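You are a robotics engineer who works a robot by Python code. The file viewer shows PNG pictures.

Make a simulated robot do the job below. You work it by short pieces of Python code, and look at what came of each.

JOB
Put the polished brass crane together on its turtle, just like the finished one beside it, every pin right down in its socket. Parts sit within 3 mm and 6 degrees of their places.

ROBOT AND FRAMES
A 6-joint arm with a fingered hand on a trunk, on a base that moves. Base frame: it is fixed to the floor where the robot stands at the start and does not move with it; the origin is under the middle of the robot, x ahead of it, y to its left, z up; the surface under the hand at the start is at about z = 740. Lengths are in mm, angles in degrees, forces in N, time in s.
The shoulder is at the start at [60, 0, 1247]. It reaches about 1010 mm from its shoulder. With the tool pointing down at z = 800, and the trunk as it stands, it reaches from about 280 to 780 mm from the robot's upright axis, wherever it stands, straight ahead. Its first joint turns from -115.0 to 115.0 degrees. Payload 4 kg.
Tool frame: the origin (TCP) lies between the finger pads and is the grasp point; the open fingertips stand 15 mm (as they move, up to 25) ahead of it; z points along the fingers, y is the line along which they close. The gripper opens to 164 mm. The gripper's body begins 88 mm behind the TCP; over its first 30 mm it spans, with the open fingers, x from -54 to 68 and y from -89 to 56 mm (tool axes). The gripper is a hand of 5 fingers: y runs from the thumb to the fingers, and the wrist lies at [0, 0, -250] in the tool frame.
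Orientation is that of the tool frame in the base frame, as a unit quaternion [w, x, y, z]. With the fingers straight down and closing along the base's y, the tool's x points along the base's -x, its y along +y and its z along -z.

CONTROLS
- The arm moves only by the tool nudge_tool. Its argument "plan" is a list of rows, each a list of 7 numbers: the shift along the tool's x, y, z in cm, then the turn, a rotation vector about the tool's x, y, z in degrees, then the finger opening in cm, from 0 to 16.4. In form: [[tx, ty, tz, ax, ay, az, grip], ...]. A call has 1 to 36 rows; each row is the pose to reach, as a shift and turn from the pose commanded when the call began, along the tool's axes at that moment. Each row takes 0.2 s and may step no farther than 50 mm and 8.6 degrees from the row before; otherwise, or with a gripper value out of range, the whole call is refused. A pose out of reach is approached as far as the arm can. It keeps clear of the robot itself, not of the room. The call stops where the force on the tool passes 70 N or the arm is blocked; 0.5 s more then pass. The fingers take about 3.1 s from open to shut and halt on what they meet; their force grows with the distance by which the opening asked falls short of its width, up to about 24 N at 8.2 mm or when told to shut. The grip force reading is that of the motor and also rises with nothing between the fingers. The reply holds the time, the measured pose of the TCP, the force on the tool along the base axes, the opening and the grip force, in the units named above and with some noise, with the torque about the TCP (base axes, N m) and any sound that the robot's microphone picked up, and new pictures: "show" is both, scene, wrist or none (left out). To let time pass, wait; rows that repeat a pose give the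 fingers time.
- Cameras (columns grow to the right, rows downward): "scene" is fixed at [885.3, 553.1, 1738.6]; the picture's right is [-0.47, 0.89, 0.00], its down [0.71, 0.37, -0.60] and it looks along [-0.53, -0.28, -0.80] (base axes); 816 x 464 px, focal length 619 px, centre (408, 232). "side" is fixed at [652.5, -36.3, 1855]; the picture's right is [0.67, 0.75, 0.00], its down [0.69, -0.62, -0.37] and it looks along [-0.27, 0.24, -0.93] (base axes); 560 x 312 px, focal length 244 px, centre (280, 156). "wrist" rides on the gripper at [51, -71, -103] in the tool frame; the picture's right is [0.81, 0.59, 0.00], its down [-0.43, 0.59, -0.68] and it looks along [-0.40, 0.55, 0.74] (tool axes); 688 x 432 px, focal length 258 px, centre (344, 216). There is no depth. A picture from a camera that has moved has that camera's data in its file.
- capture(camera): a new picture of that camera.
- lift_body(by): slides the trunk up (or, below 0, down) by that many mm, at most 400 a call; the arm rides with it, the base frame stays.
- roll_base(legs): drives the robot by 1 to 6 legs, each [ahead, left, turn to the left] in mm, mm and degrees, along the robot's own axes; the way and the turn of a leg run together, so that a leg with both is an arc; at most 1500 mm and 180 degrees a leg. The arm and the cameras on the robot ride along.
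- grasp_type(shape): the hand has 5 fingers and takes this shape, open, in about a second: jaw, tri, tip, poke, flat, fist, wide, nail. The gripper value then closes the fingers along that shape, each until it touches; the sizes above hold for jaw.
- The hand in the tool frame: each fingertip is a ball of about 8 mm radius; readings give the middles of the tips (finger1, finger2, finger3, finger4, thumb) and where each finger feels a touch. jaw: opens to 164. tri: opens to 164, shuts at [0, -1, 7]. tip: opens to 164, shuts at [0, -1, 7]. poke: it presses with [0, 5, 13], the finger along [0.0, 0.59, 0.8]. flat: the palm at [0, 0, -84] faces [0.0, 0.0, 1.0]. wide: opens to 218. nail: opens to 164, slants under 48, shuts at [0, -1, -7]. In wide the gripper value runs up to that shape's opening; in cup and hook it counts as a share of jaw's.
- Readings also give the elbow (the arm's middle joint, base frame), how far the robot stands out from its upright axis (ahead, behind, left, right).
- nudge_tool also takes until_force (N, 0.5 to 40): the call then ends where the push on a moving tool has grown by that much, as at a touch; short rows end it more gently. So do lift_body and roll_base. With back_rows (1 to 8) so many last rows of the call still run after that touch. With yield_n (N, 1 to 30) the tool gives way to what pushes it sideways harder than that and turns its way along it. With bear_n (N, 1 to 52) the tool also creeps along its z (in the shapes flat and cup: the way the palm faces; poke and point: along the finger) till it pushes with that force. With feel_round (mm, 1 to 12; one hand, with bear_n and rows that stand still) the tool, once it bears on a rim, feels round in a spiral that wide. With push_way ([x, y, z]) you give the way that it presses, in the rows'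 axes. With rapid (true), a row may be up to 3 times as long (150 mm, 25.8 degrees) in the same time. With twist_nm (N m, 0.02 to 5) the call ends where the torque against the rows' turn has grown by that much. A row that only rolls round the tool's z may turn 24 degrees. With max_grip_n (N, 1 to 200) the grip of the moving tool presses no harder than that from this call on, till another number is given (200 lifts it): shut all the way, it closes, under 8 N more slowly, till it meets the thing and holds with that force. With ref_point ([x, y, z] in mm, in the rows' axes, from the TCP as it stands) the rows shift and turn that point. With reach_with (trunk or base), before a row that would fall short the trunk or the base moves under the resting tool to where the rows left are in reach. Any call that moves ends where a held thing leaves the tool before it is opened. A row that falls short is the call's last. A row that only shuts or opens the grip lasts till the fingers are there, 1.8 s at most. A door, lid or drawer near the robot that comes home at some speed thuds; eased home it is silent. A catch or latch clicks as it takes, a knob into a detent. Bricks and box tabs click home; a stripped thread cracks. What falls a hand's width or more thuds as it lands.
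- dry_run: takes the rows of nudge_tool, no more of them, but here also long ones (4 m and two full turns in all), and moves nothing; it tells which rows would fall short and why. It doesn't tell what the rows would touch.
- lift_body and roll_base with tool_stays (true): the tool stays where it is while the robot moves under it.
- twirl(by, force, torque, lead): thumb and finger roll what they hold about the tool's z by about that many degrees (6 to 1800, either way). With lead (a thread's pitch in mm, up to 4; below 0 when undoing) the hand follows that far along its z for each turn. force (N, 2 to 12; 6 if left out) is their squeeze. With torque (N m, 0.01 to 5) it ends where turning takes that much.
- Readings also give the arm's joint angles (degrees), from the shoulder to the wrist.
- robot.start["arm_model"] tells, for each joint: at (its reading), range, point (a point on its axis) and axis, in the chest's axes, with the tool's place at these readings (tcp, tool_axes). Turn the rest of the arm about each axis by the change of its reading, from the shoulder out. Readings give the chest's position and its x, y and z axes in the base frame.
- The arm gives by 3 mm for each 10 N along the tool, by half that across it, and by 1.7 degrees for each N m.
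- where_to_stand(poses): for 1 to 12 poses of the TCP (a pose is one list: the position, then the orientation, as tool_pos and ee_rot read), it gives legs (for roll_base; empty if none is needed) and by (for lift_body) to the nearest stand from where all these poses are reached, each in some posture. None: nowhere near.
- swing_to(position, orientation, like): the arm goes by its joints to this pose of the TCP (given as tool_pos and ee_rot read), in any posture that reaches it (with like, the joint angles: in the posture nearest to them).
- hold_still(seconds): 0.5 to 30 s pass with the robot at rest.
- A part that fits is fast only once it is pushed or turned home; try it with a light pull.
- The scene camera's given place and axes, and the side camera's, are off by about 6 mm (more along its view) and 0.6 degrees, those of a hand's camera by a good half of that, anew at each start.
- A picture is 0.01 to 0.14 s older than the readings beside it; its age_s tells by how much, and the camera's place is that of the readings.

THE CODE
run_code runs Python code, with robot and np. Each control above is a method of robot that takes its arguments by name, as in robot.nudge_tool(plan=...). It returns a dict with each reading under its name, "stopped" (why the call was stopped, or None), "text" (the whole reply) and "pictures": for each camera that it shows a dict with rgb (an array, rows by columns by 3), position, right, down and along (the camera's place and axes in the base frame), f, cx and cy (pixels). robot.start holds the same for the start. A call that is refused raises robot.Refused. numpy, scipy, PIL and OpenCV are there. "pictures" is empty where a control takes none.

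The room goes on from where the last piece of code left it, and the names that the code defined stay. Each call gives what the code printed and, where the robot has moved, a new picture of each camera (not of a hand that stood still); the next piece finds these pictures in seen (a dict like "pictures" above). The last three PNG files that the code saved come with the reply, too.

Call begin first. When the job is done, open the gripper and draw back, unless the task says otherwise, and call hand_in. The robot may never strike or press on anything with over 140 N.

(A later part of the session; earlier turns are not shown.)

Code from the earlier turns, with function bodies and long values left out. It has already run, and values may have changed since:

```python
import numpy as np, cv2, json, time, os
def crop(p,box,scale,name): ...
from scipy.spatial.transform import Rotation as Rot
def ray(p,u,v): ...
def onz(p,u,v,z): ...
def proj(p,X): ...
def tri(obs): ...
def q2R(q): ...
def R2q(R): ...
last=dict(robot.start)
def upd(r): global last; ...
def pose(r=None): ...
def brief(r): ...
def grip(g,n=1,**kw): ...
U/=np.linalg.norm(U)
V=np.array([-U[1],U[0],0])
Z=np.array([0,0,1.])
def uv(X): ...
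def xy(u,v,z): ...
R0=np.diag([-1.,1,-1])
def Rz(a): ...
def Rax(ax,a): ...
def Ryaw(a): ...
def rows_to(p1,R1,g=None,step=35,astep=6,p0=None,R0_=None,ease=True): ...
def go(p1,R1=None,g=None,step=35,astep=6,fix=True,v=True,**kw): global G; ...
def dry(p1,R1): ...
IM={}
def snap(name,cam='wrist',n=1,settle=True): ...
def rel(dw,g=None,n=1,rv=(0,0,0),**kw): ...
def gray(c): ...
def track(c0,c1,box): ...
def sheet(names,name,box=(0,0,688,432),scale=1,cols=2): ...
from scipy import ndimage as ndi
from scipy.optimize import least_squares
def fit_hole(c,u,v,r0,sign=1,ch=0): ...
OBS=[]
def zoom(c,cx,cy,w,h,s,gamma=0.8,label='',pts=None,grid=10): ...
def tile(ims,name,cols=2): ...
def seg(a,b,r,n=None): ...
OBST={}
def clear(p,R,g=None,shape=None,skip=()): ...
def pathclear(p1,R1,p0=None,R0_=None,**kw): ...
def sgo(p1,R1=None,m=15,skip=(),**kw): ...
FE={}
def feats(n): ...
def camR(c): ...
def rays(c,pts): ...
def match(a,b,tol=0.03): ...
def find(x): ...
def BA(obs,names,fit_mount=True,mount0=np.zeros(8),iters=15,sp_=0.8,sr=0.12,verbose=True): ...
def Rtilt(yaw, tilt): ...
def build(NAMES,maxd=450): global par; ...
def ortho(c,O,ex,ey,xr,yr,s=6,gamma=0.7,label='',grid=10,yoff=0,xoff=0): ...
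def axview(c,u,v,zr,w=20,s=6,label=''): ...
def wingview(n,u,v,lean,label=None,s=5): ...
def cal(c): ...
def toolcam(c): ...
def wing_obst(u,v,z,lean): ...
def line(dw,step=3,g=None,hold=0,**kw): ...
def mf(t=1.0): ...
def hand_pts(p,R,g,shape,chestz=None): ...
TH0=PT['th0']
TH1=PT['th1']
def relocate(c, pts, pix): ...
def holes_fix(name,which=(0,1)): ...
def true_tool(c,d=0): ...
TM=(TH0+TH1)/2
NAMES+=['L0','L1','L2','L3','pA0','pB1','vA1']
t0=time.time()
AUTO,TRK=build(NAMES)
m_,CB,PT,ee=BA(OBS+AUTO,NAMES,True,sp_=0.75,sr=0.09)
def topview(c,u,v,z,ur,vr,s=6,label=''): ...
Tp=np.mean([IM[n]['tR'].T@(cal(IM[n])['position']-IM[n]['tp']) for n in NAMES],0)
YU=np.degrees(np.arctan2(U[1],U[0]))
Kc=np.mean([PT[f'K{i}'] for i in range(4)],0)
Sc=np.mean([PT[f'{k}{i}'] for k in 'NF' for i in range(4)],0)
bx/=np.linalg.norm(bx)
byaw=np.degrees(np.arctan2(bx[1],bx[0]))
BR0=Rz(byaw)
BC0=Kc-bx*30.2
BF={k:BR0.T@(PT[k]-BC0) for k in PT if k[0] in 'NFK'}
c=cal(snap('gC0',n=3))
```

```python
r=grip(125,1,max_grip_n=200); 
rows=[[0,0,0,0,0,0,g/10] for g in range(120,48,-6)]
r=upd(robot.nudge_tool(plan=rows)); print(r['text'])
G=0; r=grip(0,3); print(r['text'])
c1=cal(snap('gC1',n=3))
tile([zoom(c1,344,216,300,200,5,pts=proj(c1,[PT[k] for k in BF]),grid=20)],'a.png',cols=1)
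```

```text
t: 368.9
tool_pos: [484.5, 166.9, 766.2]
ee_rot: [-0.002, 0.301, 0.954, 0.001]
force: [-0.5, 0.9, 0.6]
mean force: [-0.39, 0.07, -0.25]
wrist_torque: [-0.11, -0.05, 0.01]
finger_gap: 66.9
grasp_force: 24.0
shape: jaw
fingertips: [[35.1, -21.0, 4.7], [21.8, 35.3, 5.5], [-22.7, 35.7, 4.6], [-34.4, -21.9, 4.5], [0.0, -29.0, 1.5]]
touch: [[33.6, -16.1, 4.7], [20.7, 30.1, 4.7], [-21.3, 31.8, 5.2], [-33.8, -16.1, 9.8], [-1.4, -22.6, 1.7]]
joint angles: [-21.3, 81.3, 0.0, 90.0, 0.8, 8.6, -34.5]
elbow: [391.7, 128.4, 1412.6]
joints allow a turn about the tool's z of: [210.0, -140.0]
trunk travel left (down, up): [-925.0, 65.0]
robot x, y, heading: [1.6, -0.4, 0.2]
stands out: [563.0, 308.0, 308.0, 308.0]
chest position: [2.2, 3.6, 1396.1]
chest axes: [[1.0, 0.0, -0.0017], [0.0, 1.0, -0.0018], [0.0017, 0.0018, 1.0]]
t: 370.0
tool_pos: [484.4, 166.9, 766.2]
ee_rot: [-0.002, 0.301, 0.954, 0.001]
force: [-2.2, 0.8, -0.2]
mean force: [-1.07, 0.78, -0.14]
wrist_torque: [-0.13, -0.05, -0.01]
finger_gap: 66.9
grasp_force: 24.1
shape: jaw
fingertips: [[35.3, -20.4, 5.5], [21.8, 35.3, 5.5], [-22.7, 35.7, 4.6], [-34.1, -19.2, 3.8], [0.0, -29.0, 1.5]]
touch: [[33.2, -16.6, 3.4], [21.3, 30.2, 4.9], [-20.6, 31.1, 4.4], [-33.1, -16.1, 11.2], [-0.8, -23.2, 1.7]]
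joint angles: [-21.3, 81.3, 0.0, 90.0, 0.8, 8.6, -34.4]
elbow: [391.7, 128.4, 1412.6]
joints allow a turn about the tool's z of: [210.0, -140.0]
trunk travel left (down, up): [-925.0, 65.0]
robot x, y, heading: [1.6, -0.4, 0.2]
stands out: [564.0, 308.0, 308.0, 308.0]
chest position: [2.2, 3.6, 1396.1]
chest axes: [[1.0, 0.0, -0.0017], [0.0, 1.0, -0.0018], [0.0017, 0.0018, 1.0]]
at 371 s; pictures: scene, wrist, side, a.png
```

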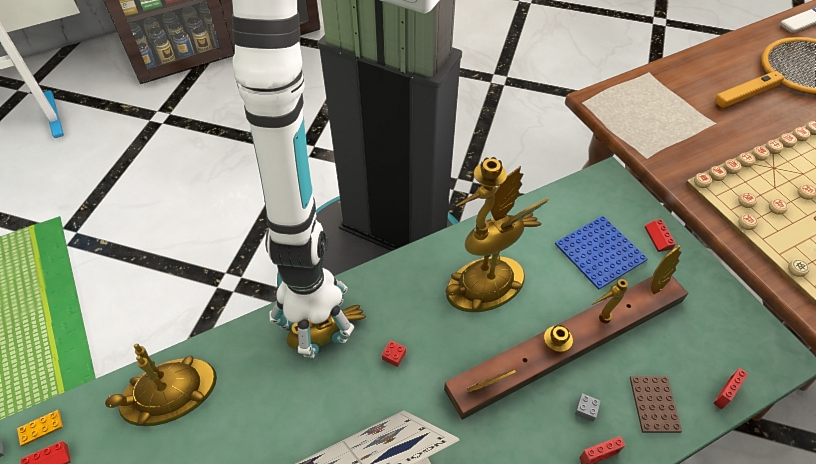

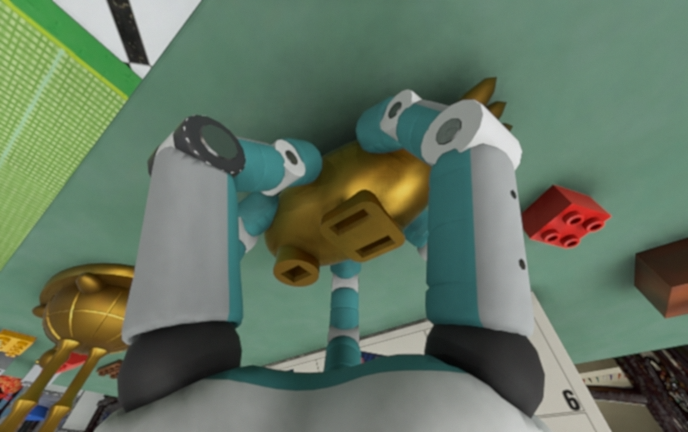

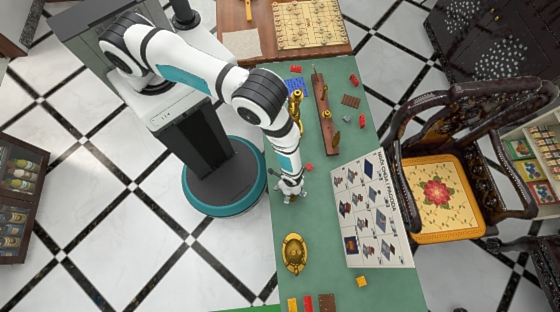

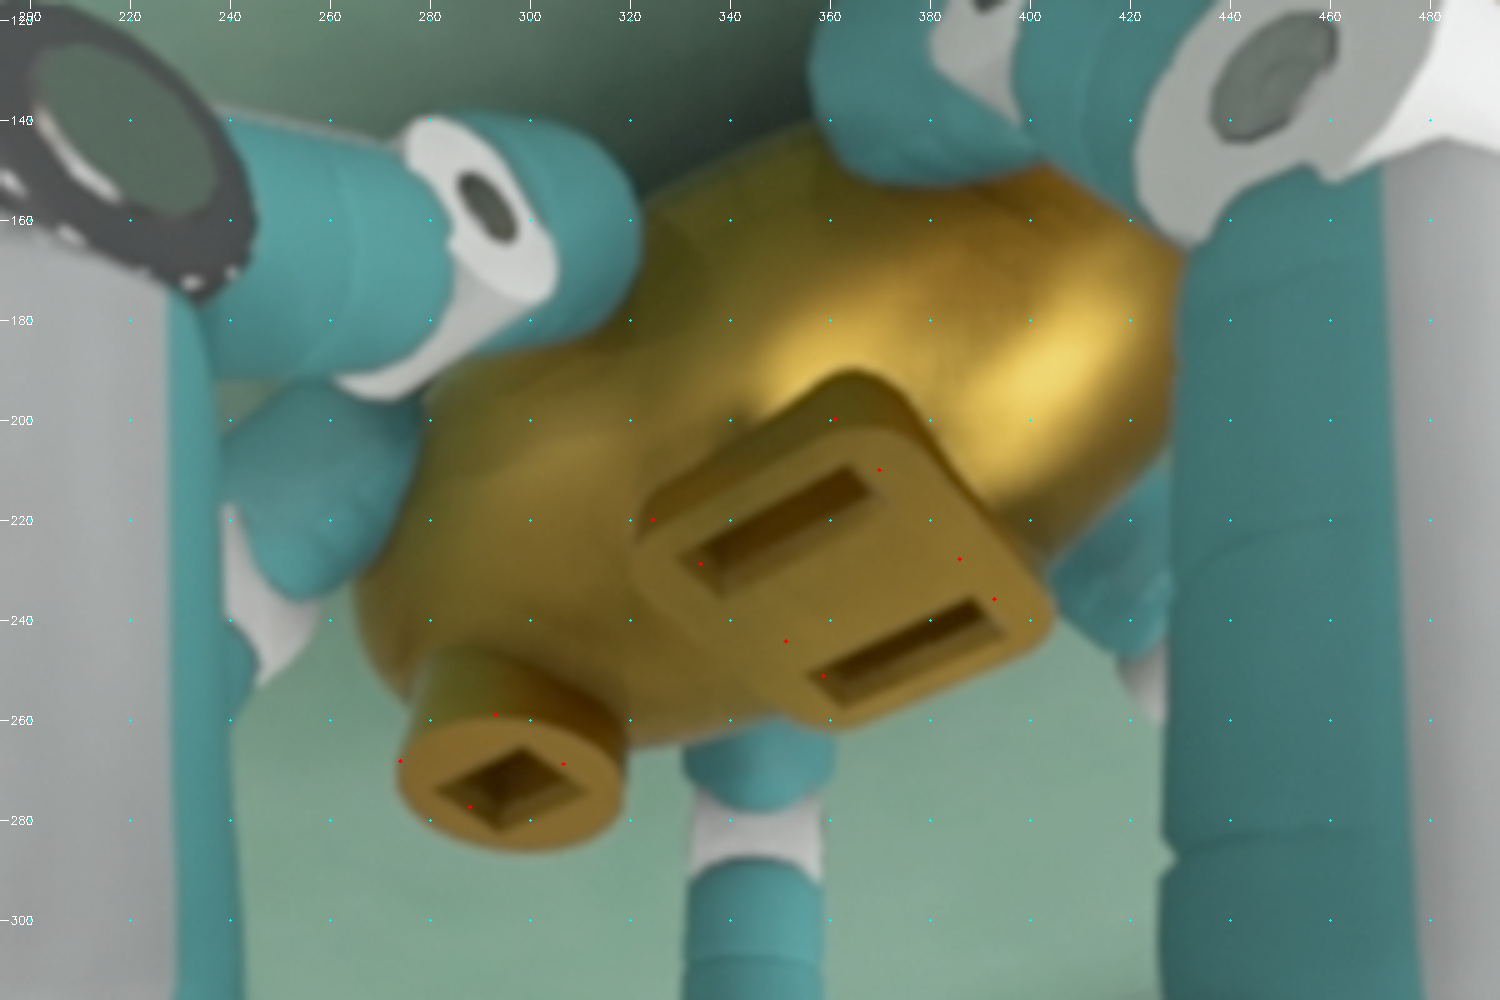

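```python
r=line((0,0,12),step=1.5); brief(r); print(mf(1),last['wrist_torque'])
c2=cal(snap('gC2',n=3)); print(mf(3)); c3=cal(snap('gC3',n=3))
print(track(c1,c2,(325,200,405,260)),track(c2,c3,(325,200,405,260)), last['touch'])
tile([zoom(c3,344,240,170,110,9,grid=10)],'a.png',cols=1)
```

```text
t 372.6 pos [483.8, 167.0, 778.7] q [-0.003, 0.301, 0.954, 0.001] F [-0.1, 0.5, -4.7] T [-0.04, 0.02, 0.02] gap 66.3 gf 24.0 stop None
[ 0.17 -0.12 -4.54] [-0.04, -0.04, 0.01]
[-0.15  0.02 -4.94]
[-1.09  0.07] [ 0.54 -0.42] [[34.6, -14.8, 5.5], [22.1, 30.7, 5.5], [-21.3, 31.6, 5.1], [-33.7, -15.8, 11.1], [-0.9, -23.1, 1.6]]
at 378 s; pictures: scene, wrist, side, a.png
```

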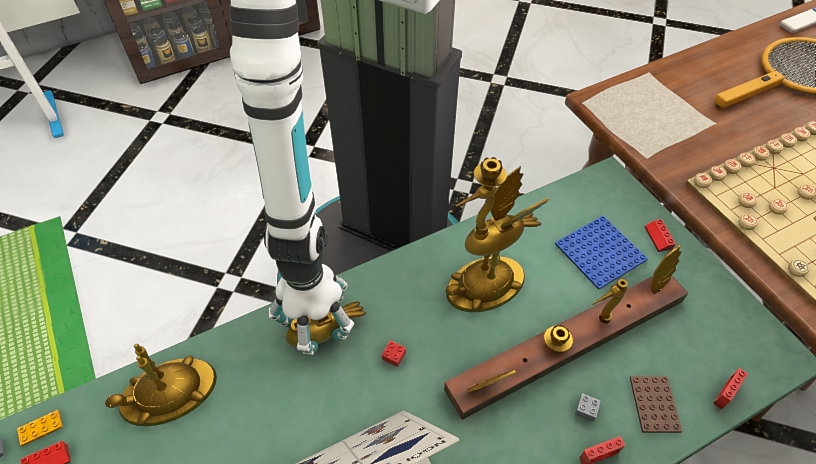

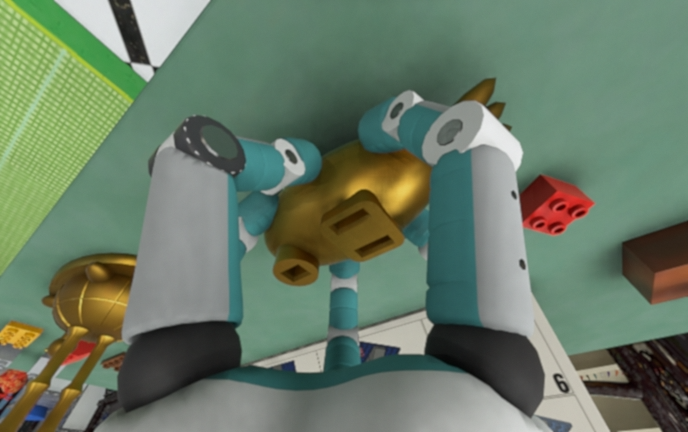

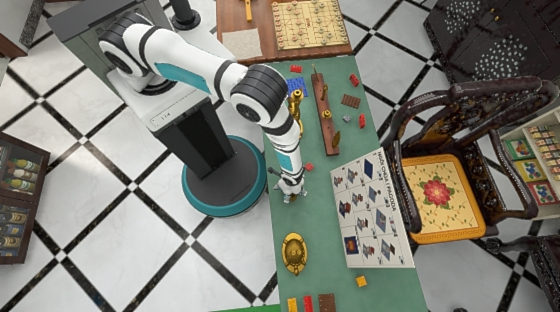

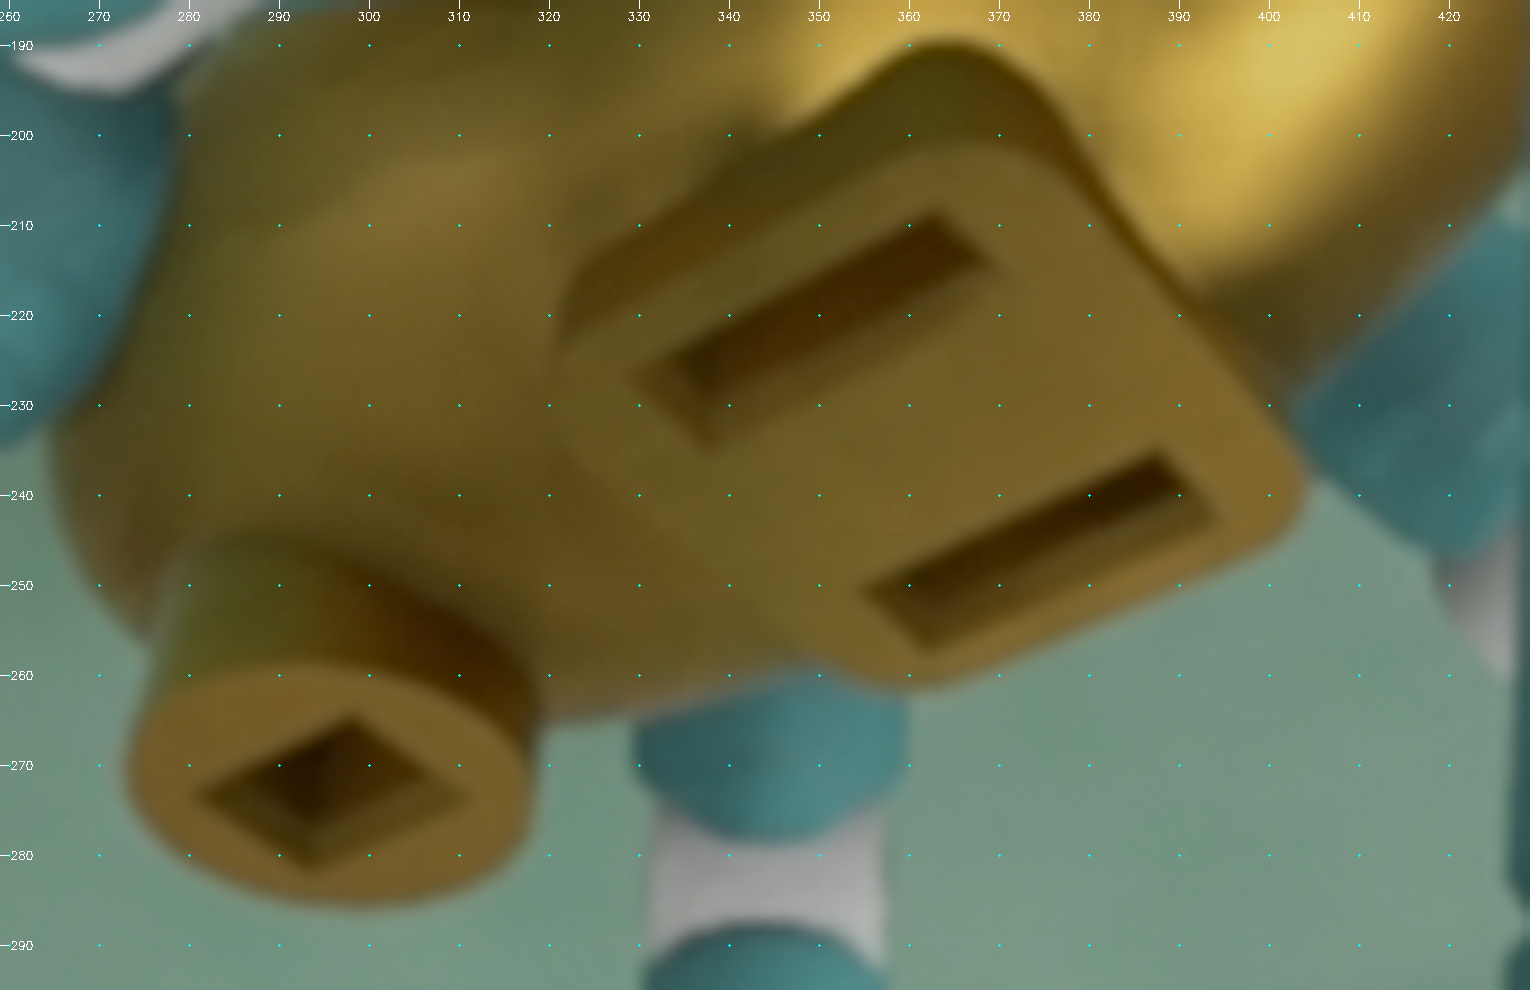

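```python
KEYS=[f'{k}{i}' for k in 'NFK' for i in range(4)]
BFs={'N0':(-21.35,-13.28,25.35),'N1':(-2.45,-13.28,25.35),'N2':(-2.45,-6.62,25.35),'N3':(-21.35,-6.62,25.35),'F0':(-21.35,6.62,25.35),'F1':(-2.45,6.62,25.35),'F2':(-2.45,13.28,25.35),'F3':(-21.35,13.28,25.35),
'K0':(23.64,-4.9,29.25),'K1':(36.76,-4.9,29.25),'K2':(36.76,4.9,29.25),'K3':(23.64,4.9,29.25)}
BM=np.array([BFs[k] for k in KEYS])
px0=np.array([(361.4,198.6),(325,219.4),(334.6,227.6),(370.4,207.6),(386.4,226.4),(351.8,243.2),(359.8,250.6),(393.6,234.4),(294,258.2),(275.4,267.8),(289.4,276.6),(307.4,268)])
px3=np.array([(363.3,207.9),(328.4,226.8),(337.7,235.6),(371.8,216.4),(387.9,234.7),(354.1,250.7),(362,257.9),(394.8,242.7),(298.3,264.1),(280,273.6),(293.9,282.1),(311.8,273.7)])
TC=toolcam(c3)
def T6(x,Rn): return x[:3],Rot.from_rotvec(x[3:],degrees=True).as_matrix()@Rn
def pnp(cam,M,px,Rn,x0=None,rs=None):
    def f(x):
        t,R=T6(x,Rn); r=((proj(cam,t+M@R.T)-px)/0.3).ravel()
        return r if rs is None else np.r_[r,x[3:]/rs]
    s=least_squares(f,np.zeros(6) if x0 is None else x0,loss='soft_l1'); return s.x,np.abs(s.fun).mean()*0.3
print(pnp(TC,BM,px0,R0)); print(pnp(TC,BM,px3,R0))
c=cal(IM['gC0']); p,R=true_tool(c); print('expected',R.T@(BC0-p),Rot.from_matrix(R.T@BR0@R0.T).as_rotvec(degrees=True))
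def hp(c,s1=0.8,s2=5):
    g=np.log(gray(c)+15); return ndi.gaussian_filter(g,s1)-ndi.gaussian_filter(g,s2)
gx,gy=np.meshgrid(np.arange(-27.5,3.6,0.4),np.arange(-18,18.1,0.4)); pad=np.c_[gx.ravel(),gy.ravel(),np.full(gx.size,25.35)]
pad=pad[~((abs(pad[:,0]+11.9)<8.5)&(abs(abs(pad[:,1])-9.95)<2.3))]
gx,gy=np.meshgrid(np.arange(-12,12.1,0.4),np.arange(-12,12.1,0.4)); k=(gx**2+gy**2<12**2)&~((abs(gx)<5.5)&(abs(gy)<3.9)); boss=np.c_[gx[k]+30.2,gy[k],np.full(k.sum(),29.25)]
SURF=np.vstack([pad,boss])
def samp(im,px): return ndi.map_coordinates(im,[px[:,1]-0.5,px[:,0]-0.5],order=3,prefilter=False)
def align(cref,xref,c,x0,S_,Rn,s1=0.8):
    t,R=T6(xref,Rn); a=samp(hp(cref,s1),proj(TC,t+S_@R.T)); im=hp(c,s1)
    def f(x):
        t,R=T6(x[:6],Rn); return samp(im,proj(TC,t+S_@R.T))*x[6]-a
    s=least_squares(f,np.r_[x0,1],loss='soft_l1',f_scale=0.03,diff_step=None,x_scale=[1,1,1,1,1,1,1]); return s.x[:6],np.sqrt((s.fun**2).mean())/a.std()
xb0=pnp(TC,BM,px0,R0,rs=np.array([0.15,0.15,1]))[0]; print('flat',xb0)
xb3=pnp(TC,BM,px3,R0)[0]
for n in ['gC1','gC2','gC3']: print(n,align(IM['gC0'],xb0,IM[n],xb3,SURF,R0))
def mapindex():
    global FIDX
    FIDX={}
    for k,t in TRK.items():
        if k in PT and np.linalg.norm(PT[k])<3500:
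            for n,i in t: FIDX.setdefault(n,{})[i]=k
mapindex()
def localize(name,nv=14,verbose=True):
    c=cal(IM[name]); FE.pop(name,None); pa,da,sa=feats(name)
    sc=lambda n: np.linalg.norm(CB[n]['position']-c['position'])+200*np.linalg.norm(camR(CB[n])-camR(c))
    got={}
    for n in sorted(NAMES,key=sc)[:nv]:
        idx=np.array(list(FIDX.get(n,{}))); 
        if not len(idx): continue
        X=np.array([PT[FIDX[n][i]] for i in idx]); pp=proj(c,X); D=2-2*FE[n][1][idx]@da.T
        D=D+10*(np.linalg.norm(pp[:,None]-pa[None],axis=2)>4.5); j=D.argmin(1)
        for a,(i,jj) in enumerate(zip(idx,j)):
            if D[a,jj]<0.16 and (X[a]-c['position'])@c['along']>50: got[jj]=FIDX[n][i]
    X=np.array([PT[k] for k in got.values()]); px=pa[list(got)]
    def mk(x):
        R=Rot.from_rotvec(x[3:],degrees=True).as_matrix()@camR(c); cc=dict(c); cc.update(position=c['position']+x[:3],right=R[:,0],down=R[:,1],along=R[:,2]); return cc
    def f(x):
        e=(proj(mk(x),X)-px)/0.35; n2=(e**2).sum(1,keepdims=True); e=e*np.sqrt(np.log1p(n2/2)*2/(n2+1e-9))
        return np.r_[e.ravel(),x[:3]/0.7,x[3:]/0.08]
    s=least_squares(f,np.zeros(6)); cov=np.linalg.inv(s.jac.T@s.jac); e=np.linalg.norm(proj(mk(s.x),X)-px,axis=1)
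    if verbose: print('loc',name,'n',len(X),'inl',(e<0.7).sum(),'x',s.x,'sd',np.sqrt(np.diag(cov))[:3])
    return mk(s.x)
for n in ['gC0','gC1','gC3','pA2','pA4']: localize(n)
```

```text
(array([ 0.61, -0.8 ,  0.74,  0.21,  0.17, -0.53]), np.float64(0.16721674337337689))
(array([-1.56,  5.53,  1.15, -1.98,  0.51, -1.07]), np.float64(0.19487121116544756))
expected [0.72 0.74 0.5 ] [ 0.12 -0.27  0.17]
flat [ 0.48 -0.61  0.85  0.02  0.03 -0.47]
gC1 (array([-1.61,  5.77,  0.99, -1.89,  0.09, -0.99]), np.float64(0.26228742688484596))
gC2 (array([-1.78,  5.52,  1.03, -2.08,  0.49, -1.02]), np.float64(0.2687417775693334))
gC3 (array([-1.55,  5.47,  1.08, -2.05,  0.33, -0.98]), np.float64(0.2629288344466095))
loc gC0 n 48 inl 34 x [-0.68  0.4   0.8  -0.03 -0.08 -0.01] sd [0.36 0.56 0.19]
loc gC1 n 46 inl 33 x [-0.26 -0.06  0.57 -0.03 -0.02 -0.  ] sd [0.38 0.56 0.23]
loc gC3 n 52 inl 35 x [ 0.49  0.19  0.28 -0.03 -0.05  0.09] sd [0.33 0.45 0.19]
loc pA2 n 147 inl 102 x [ 0.31  0.05  0.39 -0.09  0.02  0.01] sd [0.23 0.18 0.16]
loc pA4 n 144 inl 95 x [-0.81  1.18  1.34 -0.01  0.13 -0.04] sd [0.26 0.19 0.17]
at 378 s; pictures: none, as the robot has not moved
```

```python
P0,P1=PT['pin0'],PT['pin1']; PM=(P0+P1)/2; by=(P1-P0)+(PT['th1']-PT['th0']); by[2]=0; by/=np.linalg.norm(by)
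BR1=np.array([np.cross(by,Z),by,Z]).T; print(np.degrees(np.arctan2(BR1[1,0],BR1[0,0]))-YU)
xb=np.array([-1.55,5.47,1.08,-2.05,0.33,-0.98])
def tool_for(pos,Rb,x,Rn):
    t,R=T6(x,Rn); Rt=Rb@R.T; return np.array(pos)-Rt@t,Rt
HELD=seg((-30,5,1),(55,5,1),28); del OBST['body']
sgo(pose()[0]*[1,1,0]+Z*980,step=12,m=5)
p,R=tool_for(PM*[1,1,0]+Z*980,BR1,xb,R0); sgo(p,R,step=14,astep=2)
p,R=tool_for(PM*[1,1,0]+Z*944,BR1,xb,R0); sgo(p,R,step=6,m=5)
def body_state(name):
    global xb
    snap(name,n=3); c=localize(name); xb,e=align(IM['gC0'],xb0,IM[name],xb,SURF,R0)
    p,R=true_tool(c); t,Rb=T6(xb,R0); bp=p+R@t; bR=R@Rb
    hm=bp+bR@[0,0,-25]; rot=Rot.from_matrix(BR1.T@bR).as_rotvec(degrees=True)
    print('in hand',xb,'fit %.2f'%e,'| holes-pins (body axes)',BR1.T@(hm-PM),'rot',rot,'centre z %.1f'%bp[2]); return c,hm-PM,rot
c,e,rot=body_state('pC0')
tile([zoom(c,344,150,300,280,4,pts=proj(c,[TH0,TH1,P0,P1]),grid=20)],'a.png',cols=1)
```

```text
-3.396812244333354
at uv [299.17 413.77 981.2 ] err [-1.7  1.3  1.2] ang 0.00 F [-0.6, 0.6, -4.1] gap 66.0 J [-21.3, 48.0, 0.0, 113.6, 0.9, 18.3, -34.5]
at uv [570.82 396.47 981.3 ] err [ 2.38 -0.24  0.03] ang 0.52 F [0.2, 0.5, -4.8] gap 67.1 J [-0.3, 65.3, 0.0, 73.0, -2.1, 42.4, -49.2]
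at uv [570.38 396.05 945.3 ] err [ 1.78 -0.34  0.03] ang 0.46 F [0.2, -0.2, -4.0] gap 66.1 J [-0.6, 69.7, 0.0, 70.5, -3.2, 40.4, -47.6]
loc pC0 n 99 inl 79 x [ 0.99 -0.18 -0.51 -0.01 -0.01  0.07] sd [0.16 0.34 0.12]
in hand [-1.35  5.17  1.15 -2.2   0.32 -0.9 ] fit 0.74 | holes-pins (body axes) [ 0.91 -0.42 26.52] rot [ 0.05 -0.4  -0.17] centre z 944.1
at 390 s; pictures: scene, wrist, side, a.png
```

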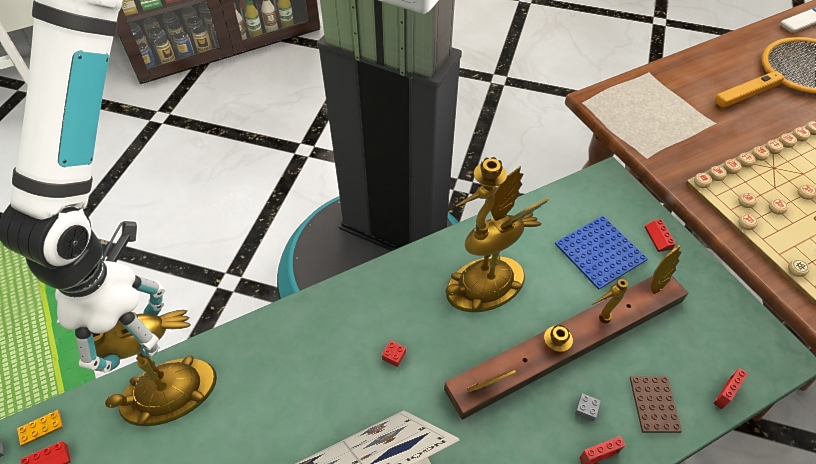

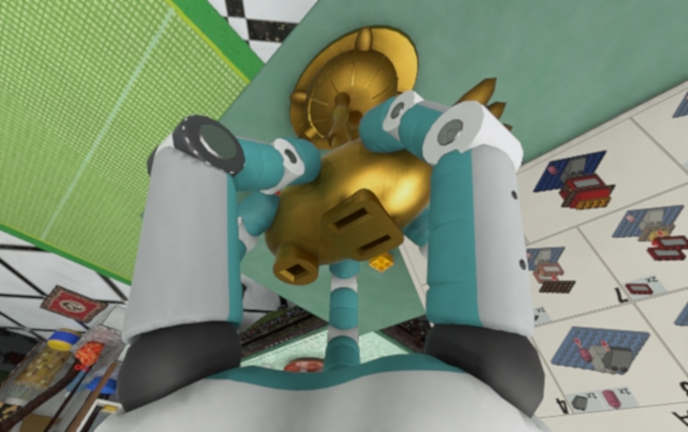

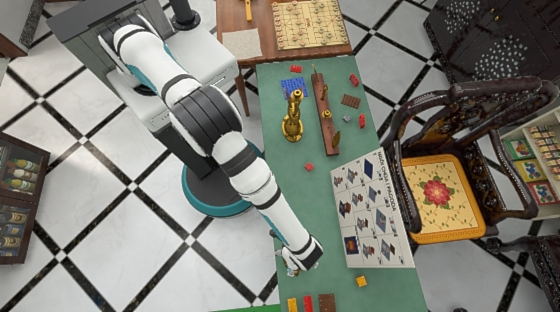

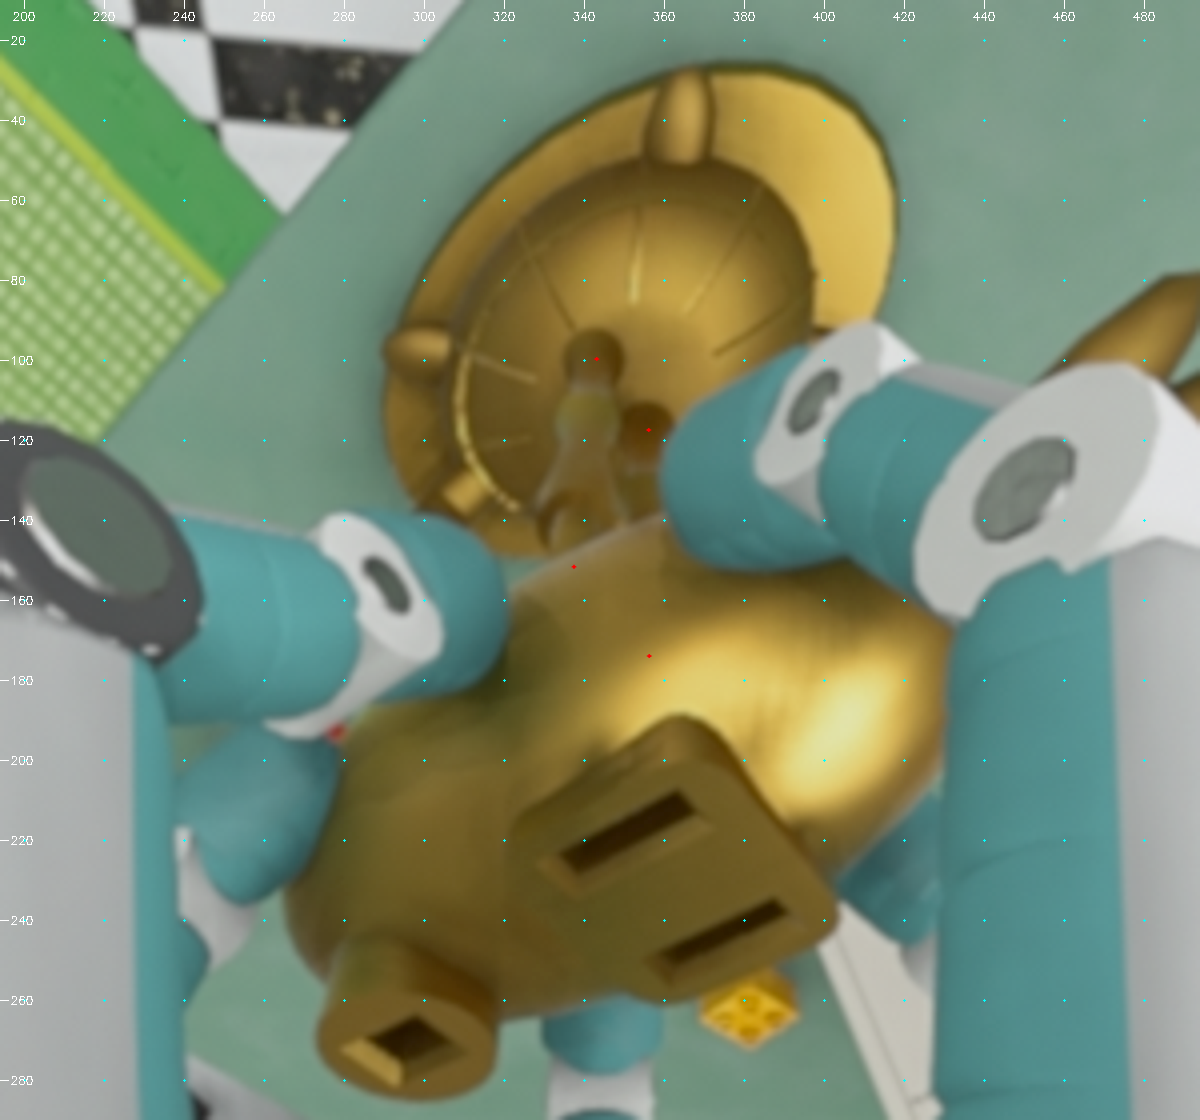

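```python
r=line(-e+Z*5,step=3,until_force=3); brief(r)
c,e,rot=body_state('pC1')
```

```text
t 391.8 pos [692.2, -0.6, 923.1] q [0.0, 0.337, 0.941, -0.02] F [-0.2, 0.5, -4.3] T [-0.02, 0.01, 0.01] gap 66.5 gf 24.2 stop None
loc pC1 n 80 inl 68 x [0.8  0.02 0.23 0.02 0.02 0.03] sd [0.18 0.34 0.13]
in hand [-1.32  5.19  1.17 -2.17  0.33 -0.92] fit 0.63 | holes-pins (body axes) [-0.05 -0.02  4.94] rot [ 0.02 -0.4  -0.15] centre z 922.5
at 392 s; pictures: scene, wrist, side
```

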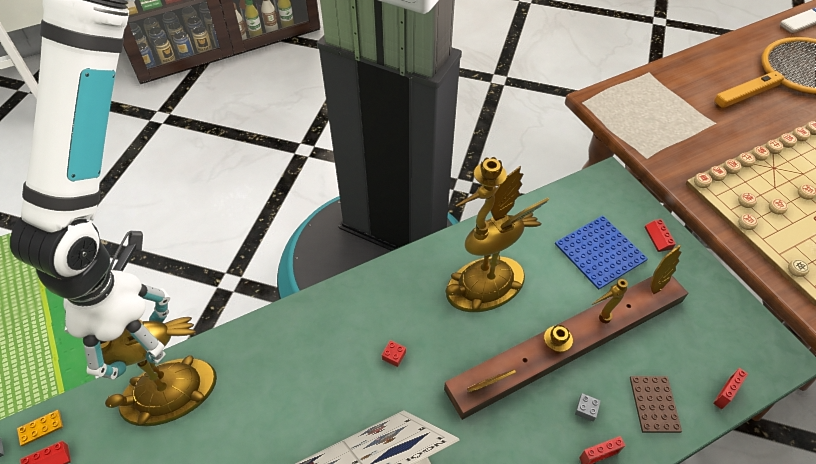

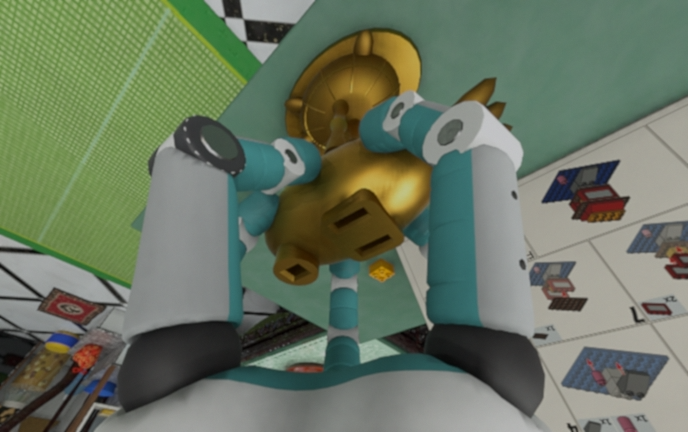

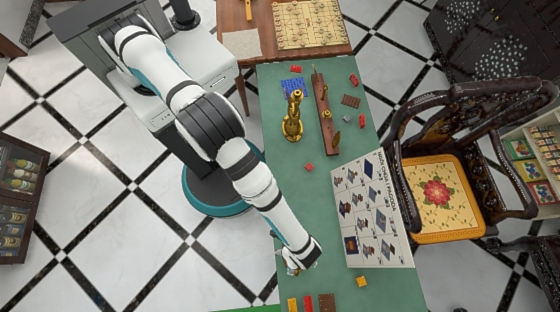

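```python
r=line((0,0,-24),step=1.0,until_force=4); brief(r); print(mf(),last['wrist_torque'])
c,e,rot=body_state('pC2')
```

```text
STOP: stopped in row 25: the force on the tool changed by as much as was asked; the commanded pose now lies on the row's line, as far along as the tool got
t 397.7 pos [691.0, 0.5, 902.5] q [0.0, 0.337, 0.941, -0.02] F [0.0, 0.3, -2.2] T [-0.01, -0.05, 0.01] gap 66.5 gf 23.7 stop stopped in row 25: the force on the tool changed by as much as was asked; the commanded pose now lies on the row's line, as far along as the tool got
[ 0.06  0.04 -2.25] [-0.03, -0.04, 0.0]
loc pC2 n 72 inl 59 x [ 0.85  0.01  0.87 -0.08 -0.06 -0.04] sd [0.18 0.34 0.14]
in hand [-1.26  5.24  1.18 -2.22  0.36 -0.86] fit 0.61 | holes-pins (body axes) [ -1.03   0.57 -15.1 ] rot [ 0.15 -0.4  -0.22] centre z 902.4
at 399 s; pictures: scene, wrist, side
```

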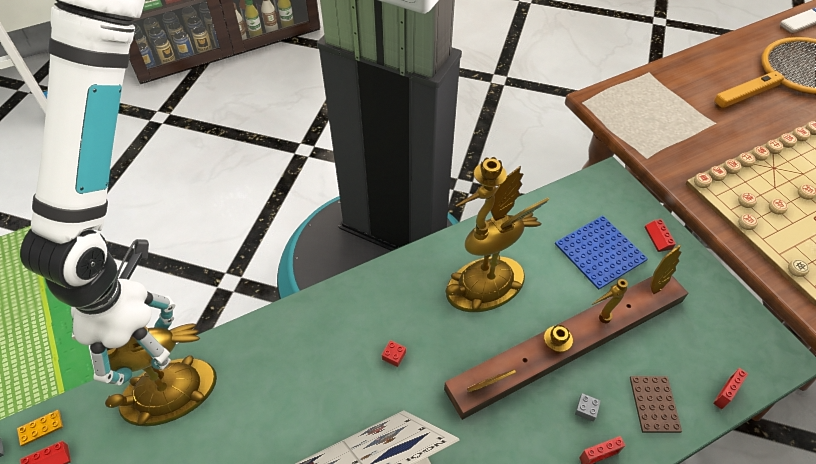

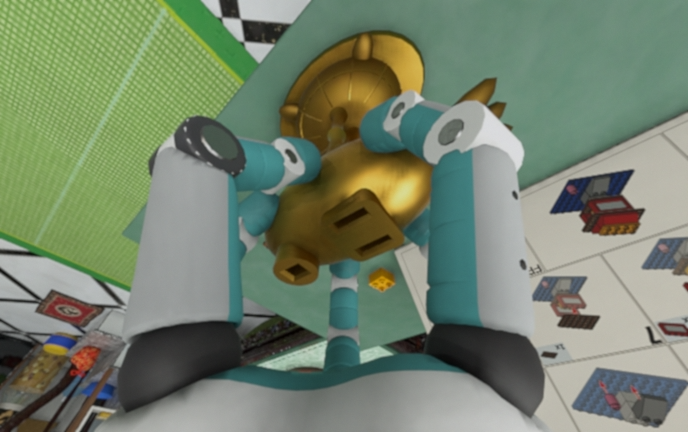

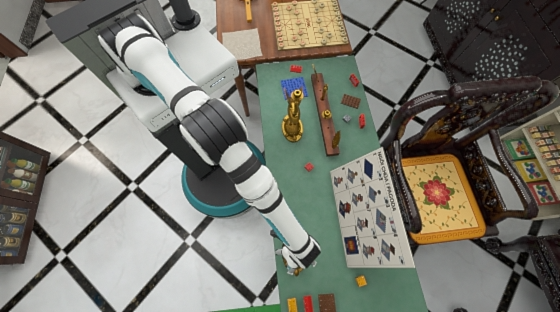

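```python
r=line(BR1@[0.7,-0.4,-4],step=0.5,until_force=7); brief(r); print(mf())
c,e,rot=body_state('pC3')
r=grip(0,3,max_grip_n=8); brief(r); print(mf())
rows=[[0,0,0,0,0,0,g/10] for g in [60,64,68,72,76,80,86,92,100,110,120,130,140,150,150]]
r=upd(robot.nudge_tool(plan=rows)); G=150; HELD=None; brief(r); print(r.get('touch'),r['fingertips'])
c,e,rot=body_state('pC4')
```

```text
STOP: stopped in row 9: the force on the tool changed by as much as was asked; the commanded pose now lies on the row's line, as far along as the tool got
t 401.5 pos [691.8, -0.5, 903.7] q [0.001, 0.338, 0.941, -0.019] F [-0.1, 0.5, -1.1] T [0.03, -0.04, 0.01] gap 66.0 gf 24.1 stop stopped in row 9: the force on the tool changed by as much as was asked; the commanded pose now lies on the row's line, as far along as the tool got
[ 0.21  0.11 -2.08]
loc pC3 n 75 inl 56 x [ 0.45  0.02  0.58  0.   -0.06  0.01] sd [0.18 0.35 0.14]
in hand [-1.3   5.35  1.14 -2.32  0.38 -0.8 ] fit 0.61 | holes-pins (body axes) [ -0.37   0.41 -15.06] rot [ 0.26 -0.37 -0.27] centre z 902.5
t 404.1 pos [692.8, -1.0, 903.1] q [0.001, 0.338, 0.941, -0.019] F [0.2, -0.2, 1.0] T [-0.03, -0.06, 0.01] gap 69.0 gf 10.7 stop stopped in row 3: the held thing left the tool; the commanded pose is now the measured one
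[-0.35 -0.25  0.76]
t 425.9 pos [692.6, -0.9, 902.8] q [0.0, 0.337, 0.941, -0.019] F [-0.2, -0.4, -0.8] T [0.03, 0.01, 0.02] gap 150.8 gf 0.0 stop None
None [[79.4, -25.6, 6.7], [49.0, 67.0, 7.2], [-50.0, 68.0, 7.6], [-78.5, -25.3, 7.3], [0.3, -83.9, 6.4]]
loc pC4 n 61 inl 46 x [ 0.45  0.1   0.49 -0.   -0.07  0.  ] sd [0.17 0.26 0.15]
in hand [-1.5   4.21  1.32 -2.17  0.16 -1.76] fit 0.64 | holes-pins (body axes) [ -0.22  -0.3  -15.14] rot [ 0.08 -0.55  0.69] centre z 902.4
at 426 s; pictures: scene, wrist, side
```

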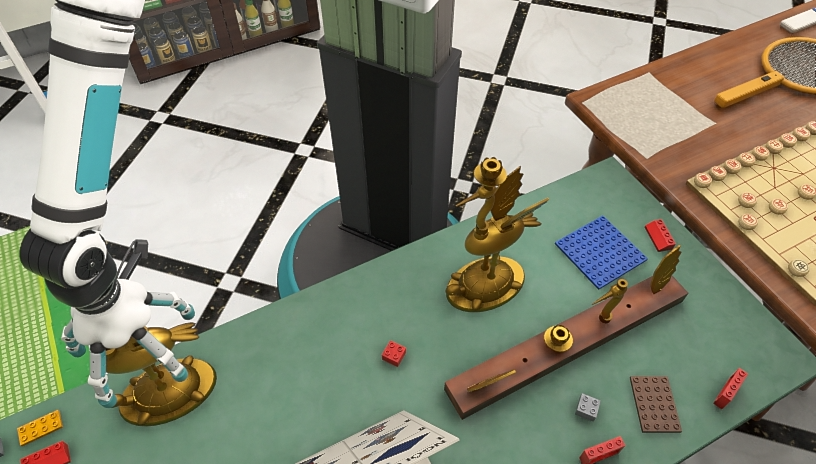

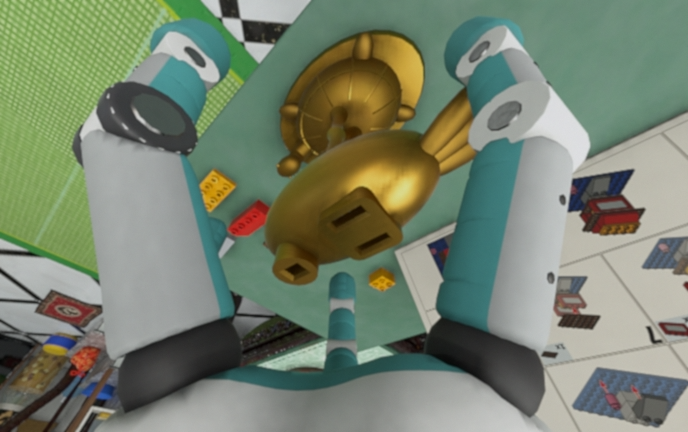

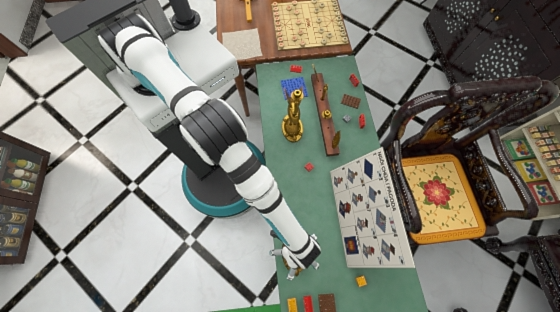

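```python
r=line((0,0,70),step=7); brief(r)
BC1=PM*[1,1,0]+Z*902.4
OBST['body']=np.vstack([seg(BC1+BR1@[-30,0,0],BC1+BR1@[30,0,0],29),seg(BC1+BR1@[-80,0,0],BC1+BR1@[45,0,0],16),seg(BC1+BR1@[30,0,0],BC1+BR1@[30,0,20],13)])
G=90; names=[]
for i,yaw in enumerate([30,-38,-100,-160,-218]):
    R=Ryaw(yaw); look=R@np.array([-0.588,0.809,0])
    sgo(BC1+Z*65+look*8,R,astep=8,g=90); snap(f'B{i}',n=3); names.append(f'B{i}')
CL={n:localize(n) for n in names}
tile([zoom(CL[n],344,150,160,130,5,pts=proj(CL[n],BC1+BM@BR1.T),label=n) for n in names],'a.png',cols=2)
```

```text
t 428.8 pos [692.5, 0.2, 974.1] q [0.0, 0.337, 0.941, -0.019] F [-0.1, 0.3, -1.0] T [0.03, 0.02, 0.01] gap 150.9 gf 0.1 stop None
at uv [567.01 406.13 967.6 ] err [-0.7  -1.31  0.2 ] ang 0.15 F [1.0, -0.3, 0.2] gap 90.0 J [-0.8, 67.3, 0.0, 71.7, 0.0, 41.1, -119.1]
at uv [574.9  406.88 965.8 ] err [-0.66  0.54 -1.6 ] ang 0.33 F [-0.1, -0.2, 0.1] gap 90.0 J [-0.2, 68.1, 0.0, 70.0, 0.4, 41.5, -52.3]
at uv [580.15 398.83 969.  ] err [ 1.18 -1.1   1.6 ] ang 0.40 F [0.3, 0.4, -1.1] gap 90.0 J [0.3, 67.9, 0.0, 70.0, -0.3, 42.1, 10.1]
at uv [573.88 393.49 966.  ] err [ 0.74  0.03 -1.4 ] ang 0.23 F [0.0, -0.3, 0.1] gap 90.0 J [0.6, 66.9, 0.0, 72.4, 0.4, 40.5, 68.9]
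at uv [565.45 395.78 968.6 ] err [0.63 1.25 1.2 ] ang 0.13 F [-0.3, -0.6, 0.3] gap 90.0 J [0.0, 65.8, 0.0, 74.4, 0.1, 39.5, 127.9]
loc B0 n 56 inl 36 x [ 0.28 -0.37  0.06 -0.05  0.   -0.02] sd [0.32 0.34 0.35]
loc B1 n 115 inl 93 x [ 0.33 -0.83  0.68 -0.08 -0.06  0.1 ] sd [0.14 0.27 0.12]
loc B2 n 116 inl 76 x [ 0.23 -1.17  0.99 -0.    0.04  0.06] sd [0.21 0.23 0.21]
loc B3 n 73 inl 46 x [-0.25 -0.16  0.27 -0.05  0.06  0.04] sd [0.58 0.49 0.61]
loc B4 n 39 inl 18 x [ 0.06 -0.14 -0.57  0.04  0.04 -0.03] sd [0.34 0.54 0.38]
at 444 s; pictures: scene, wrist, side, a.png
```

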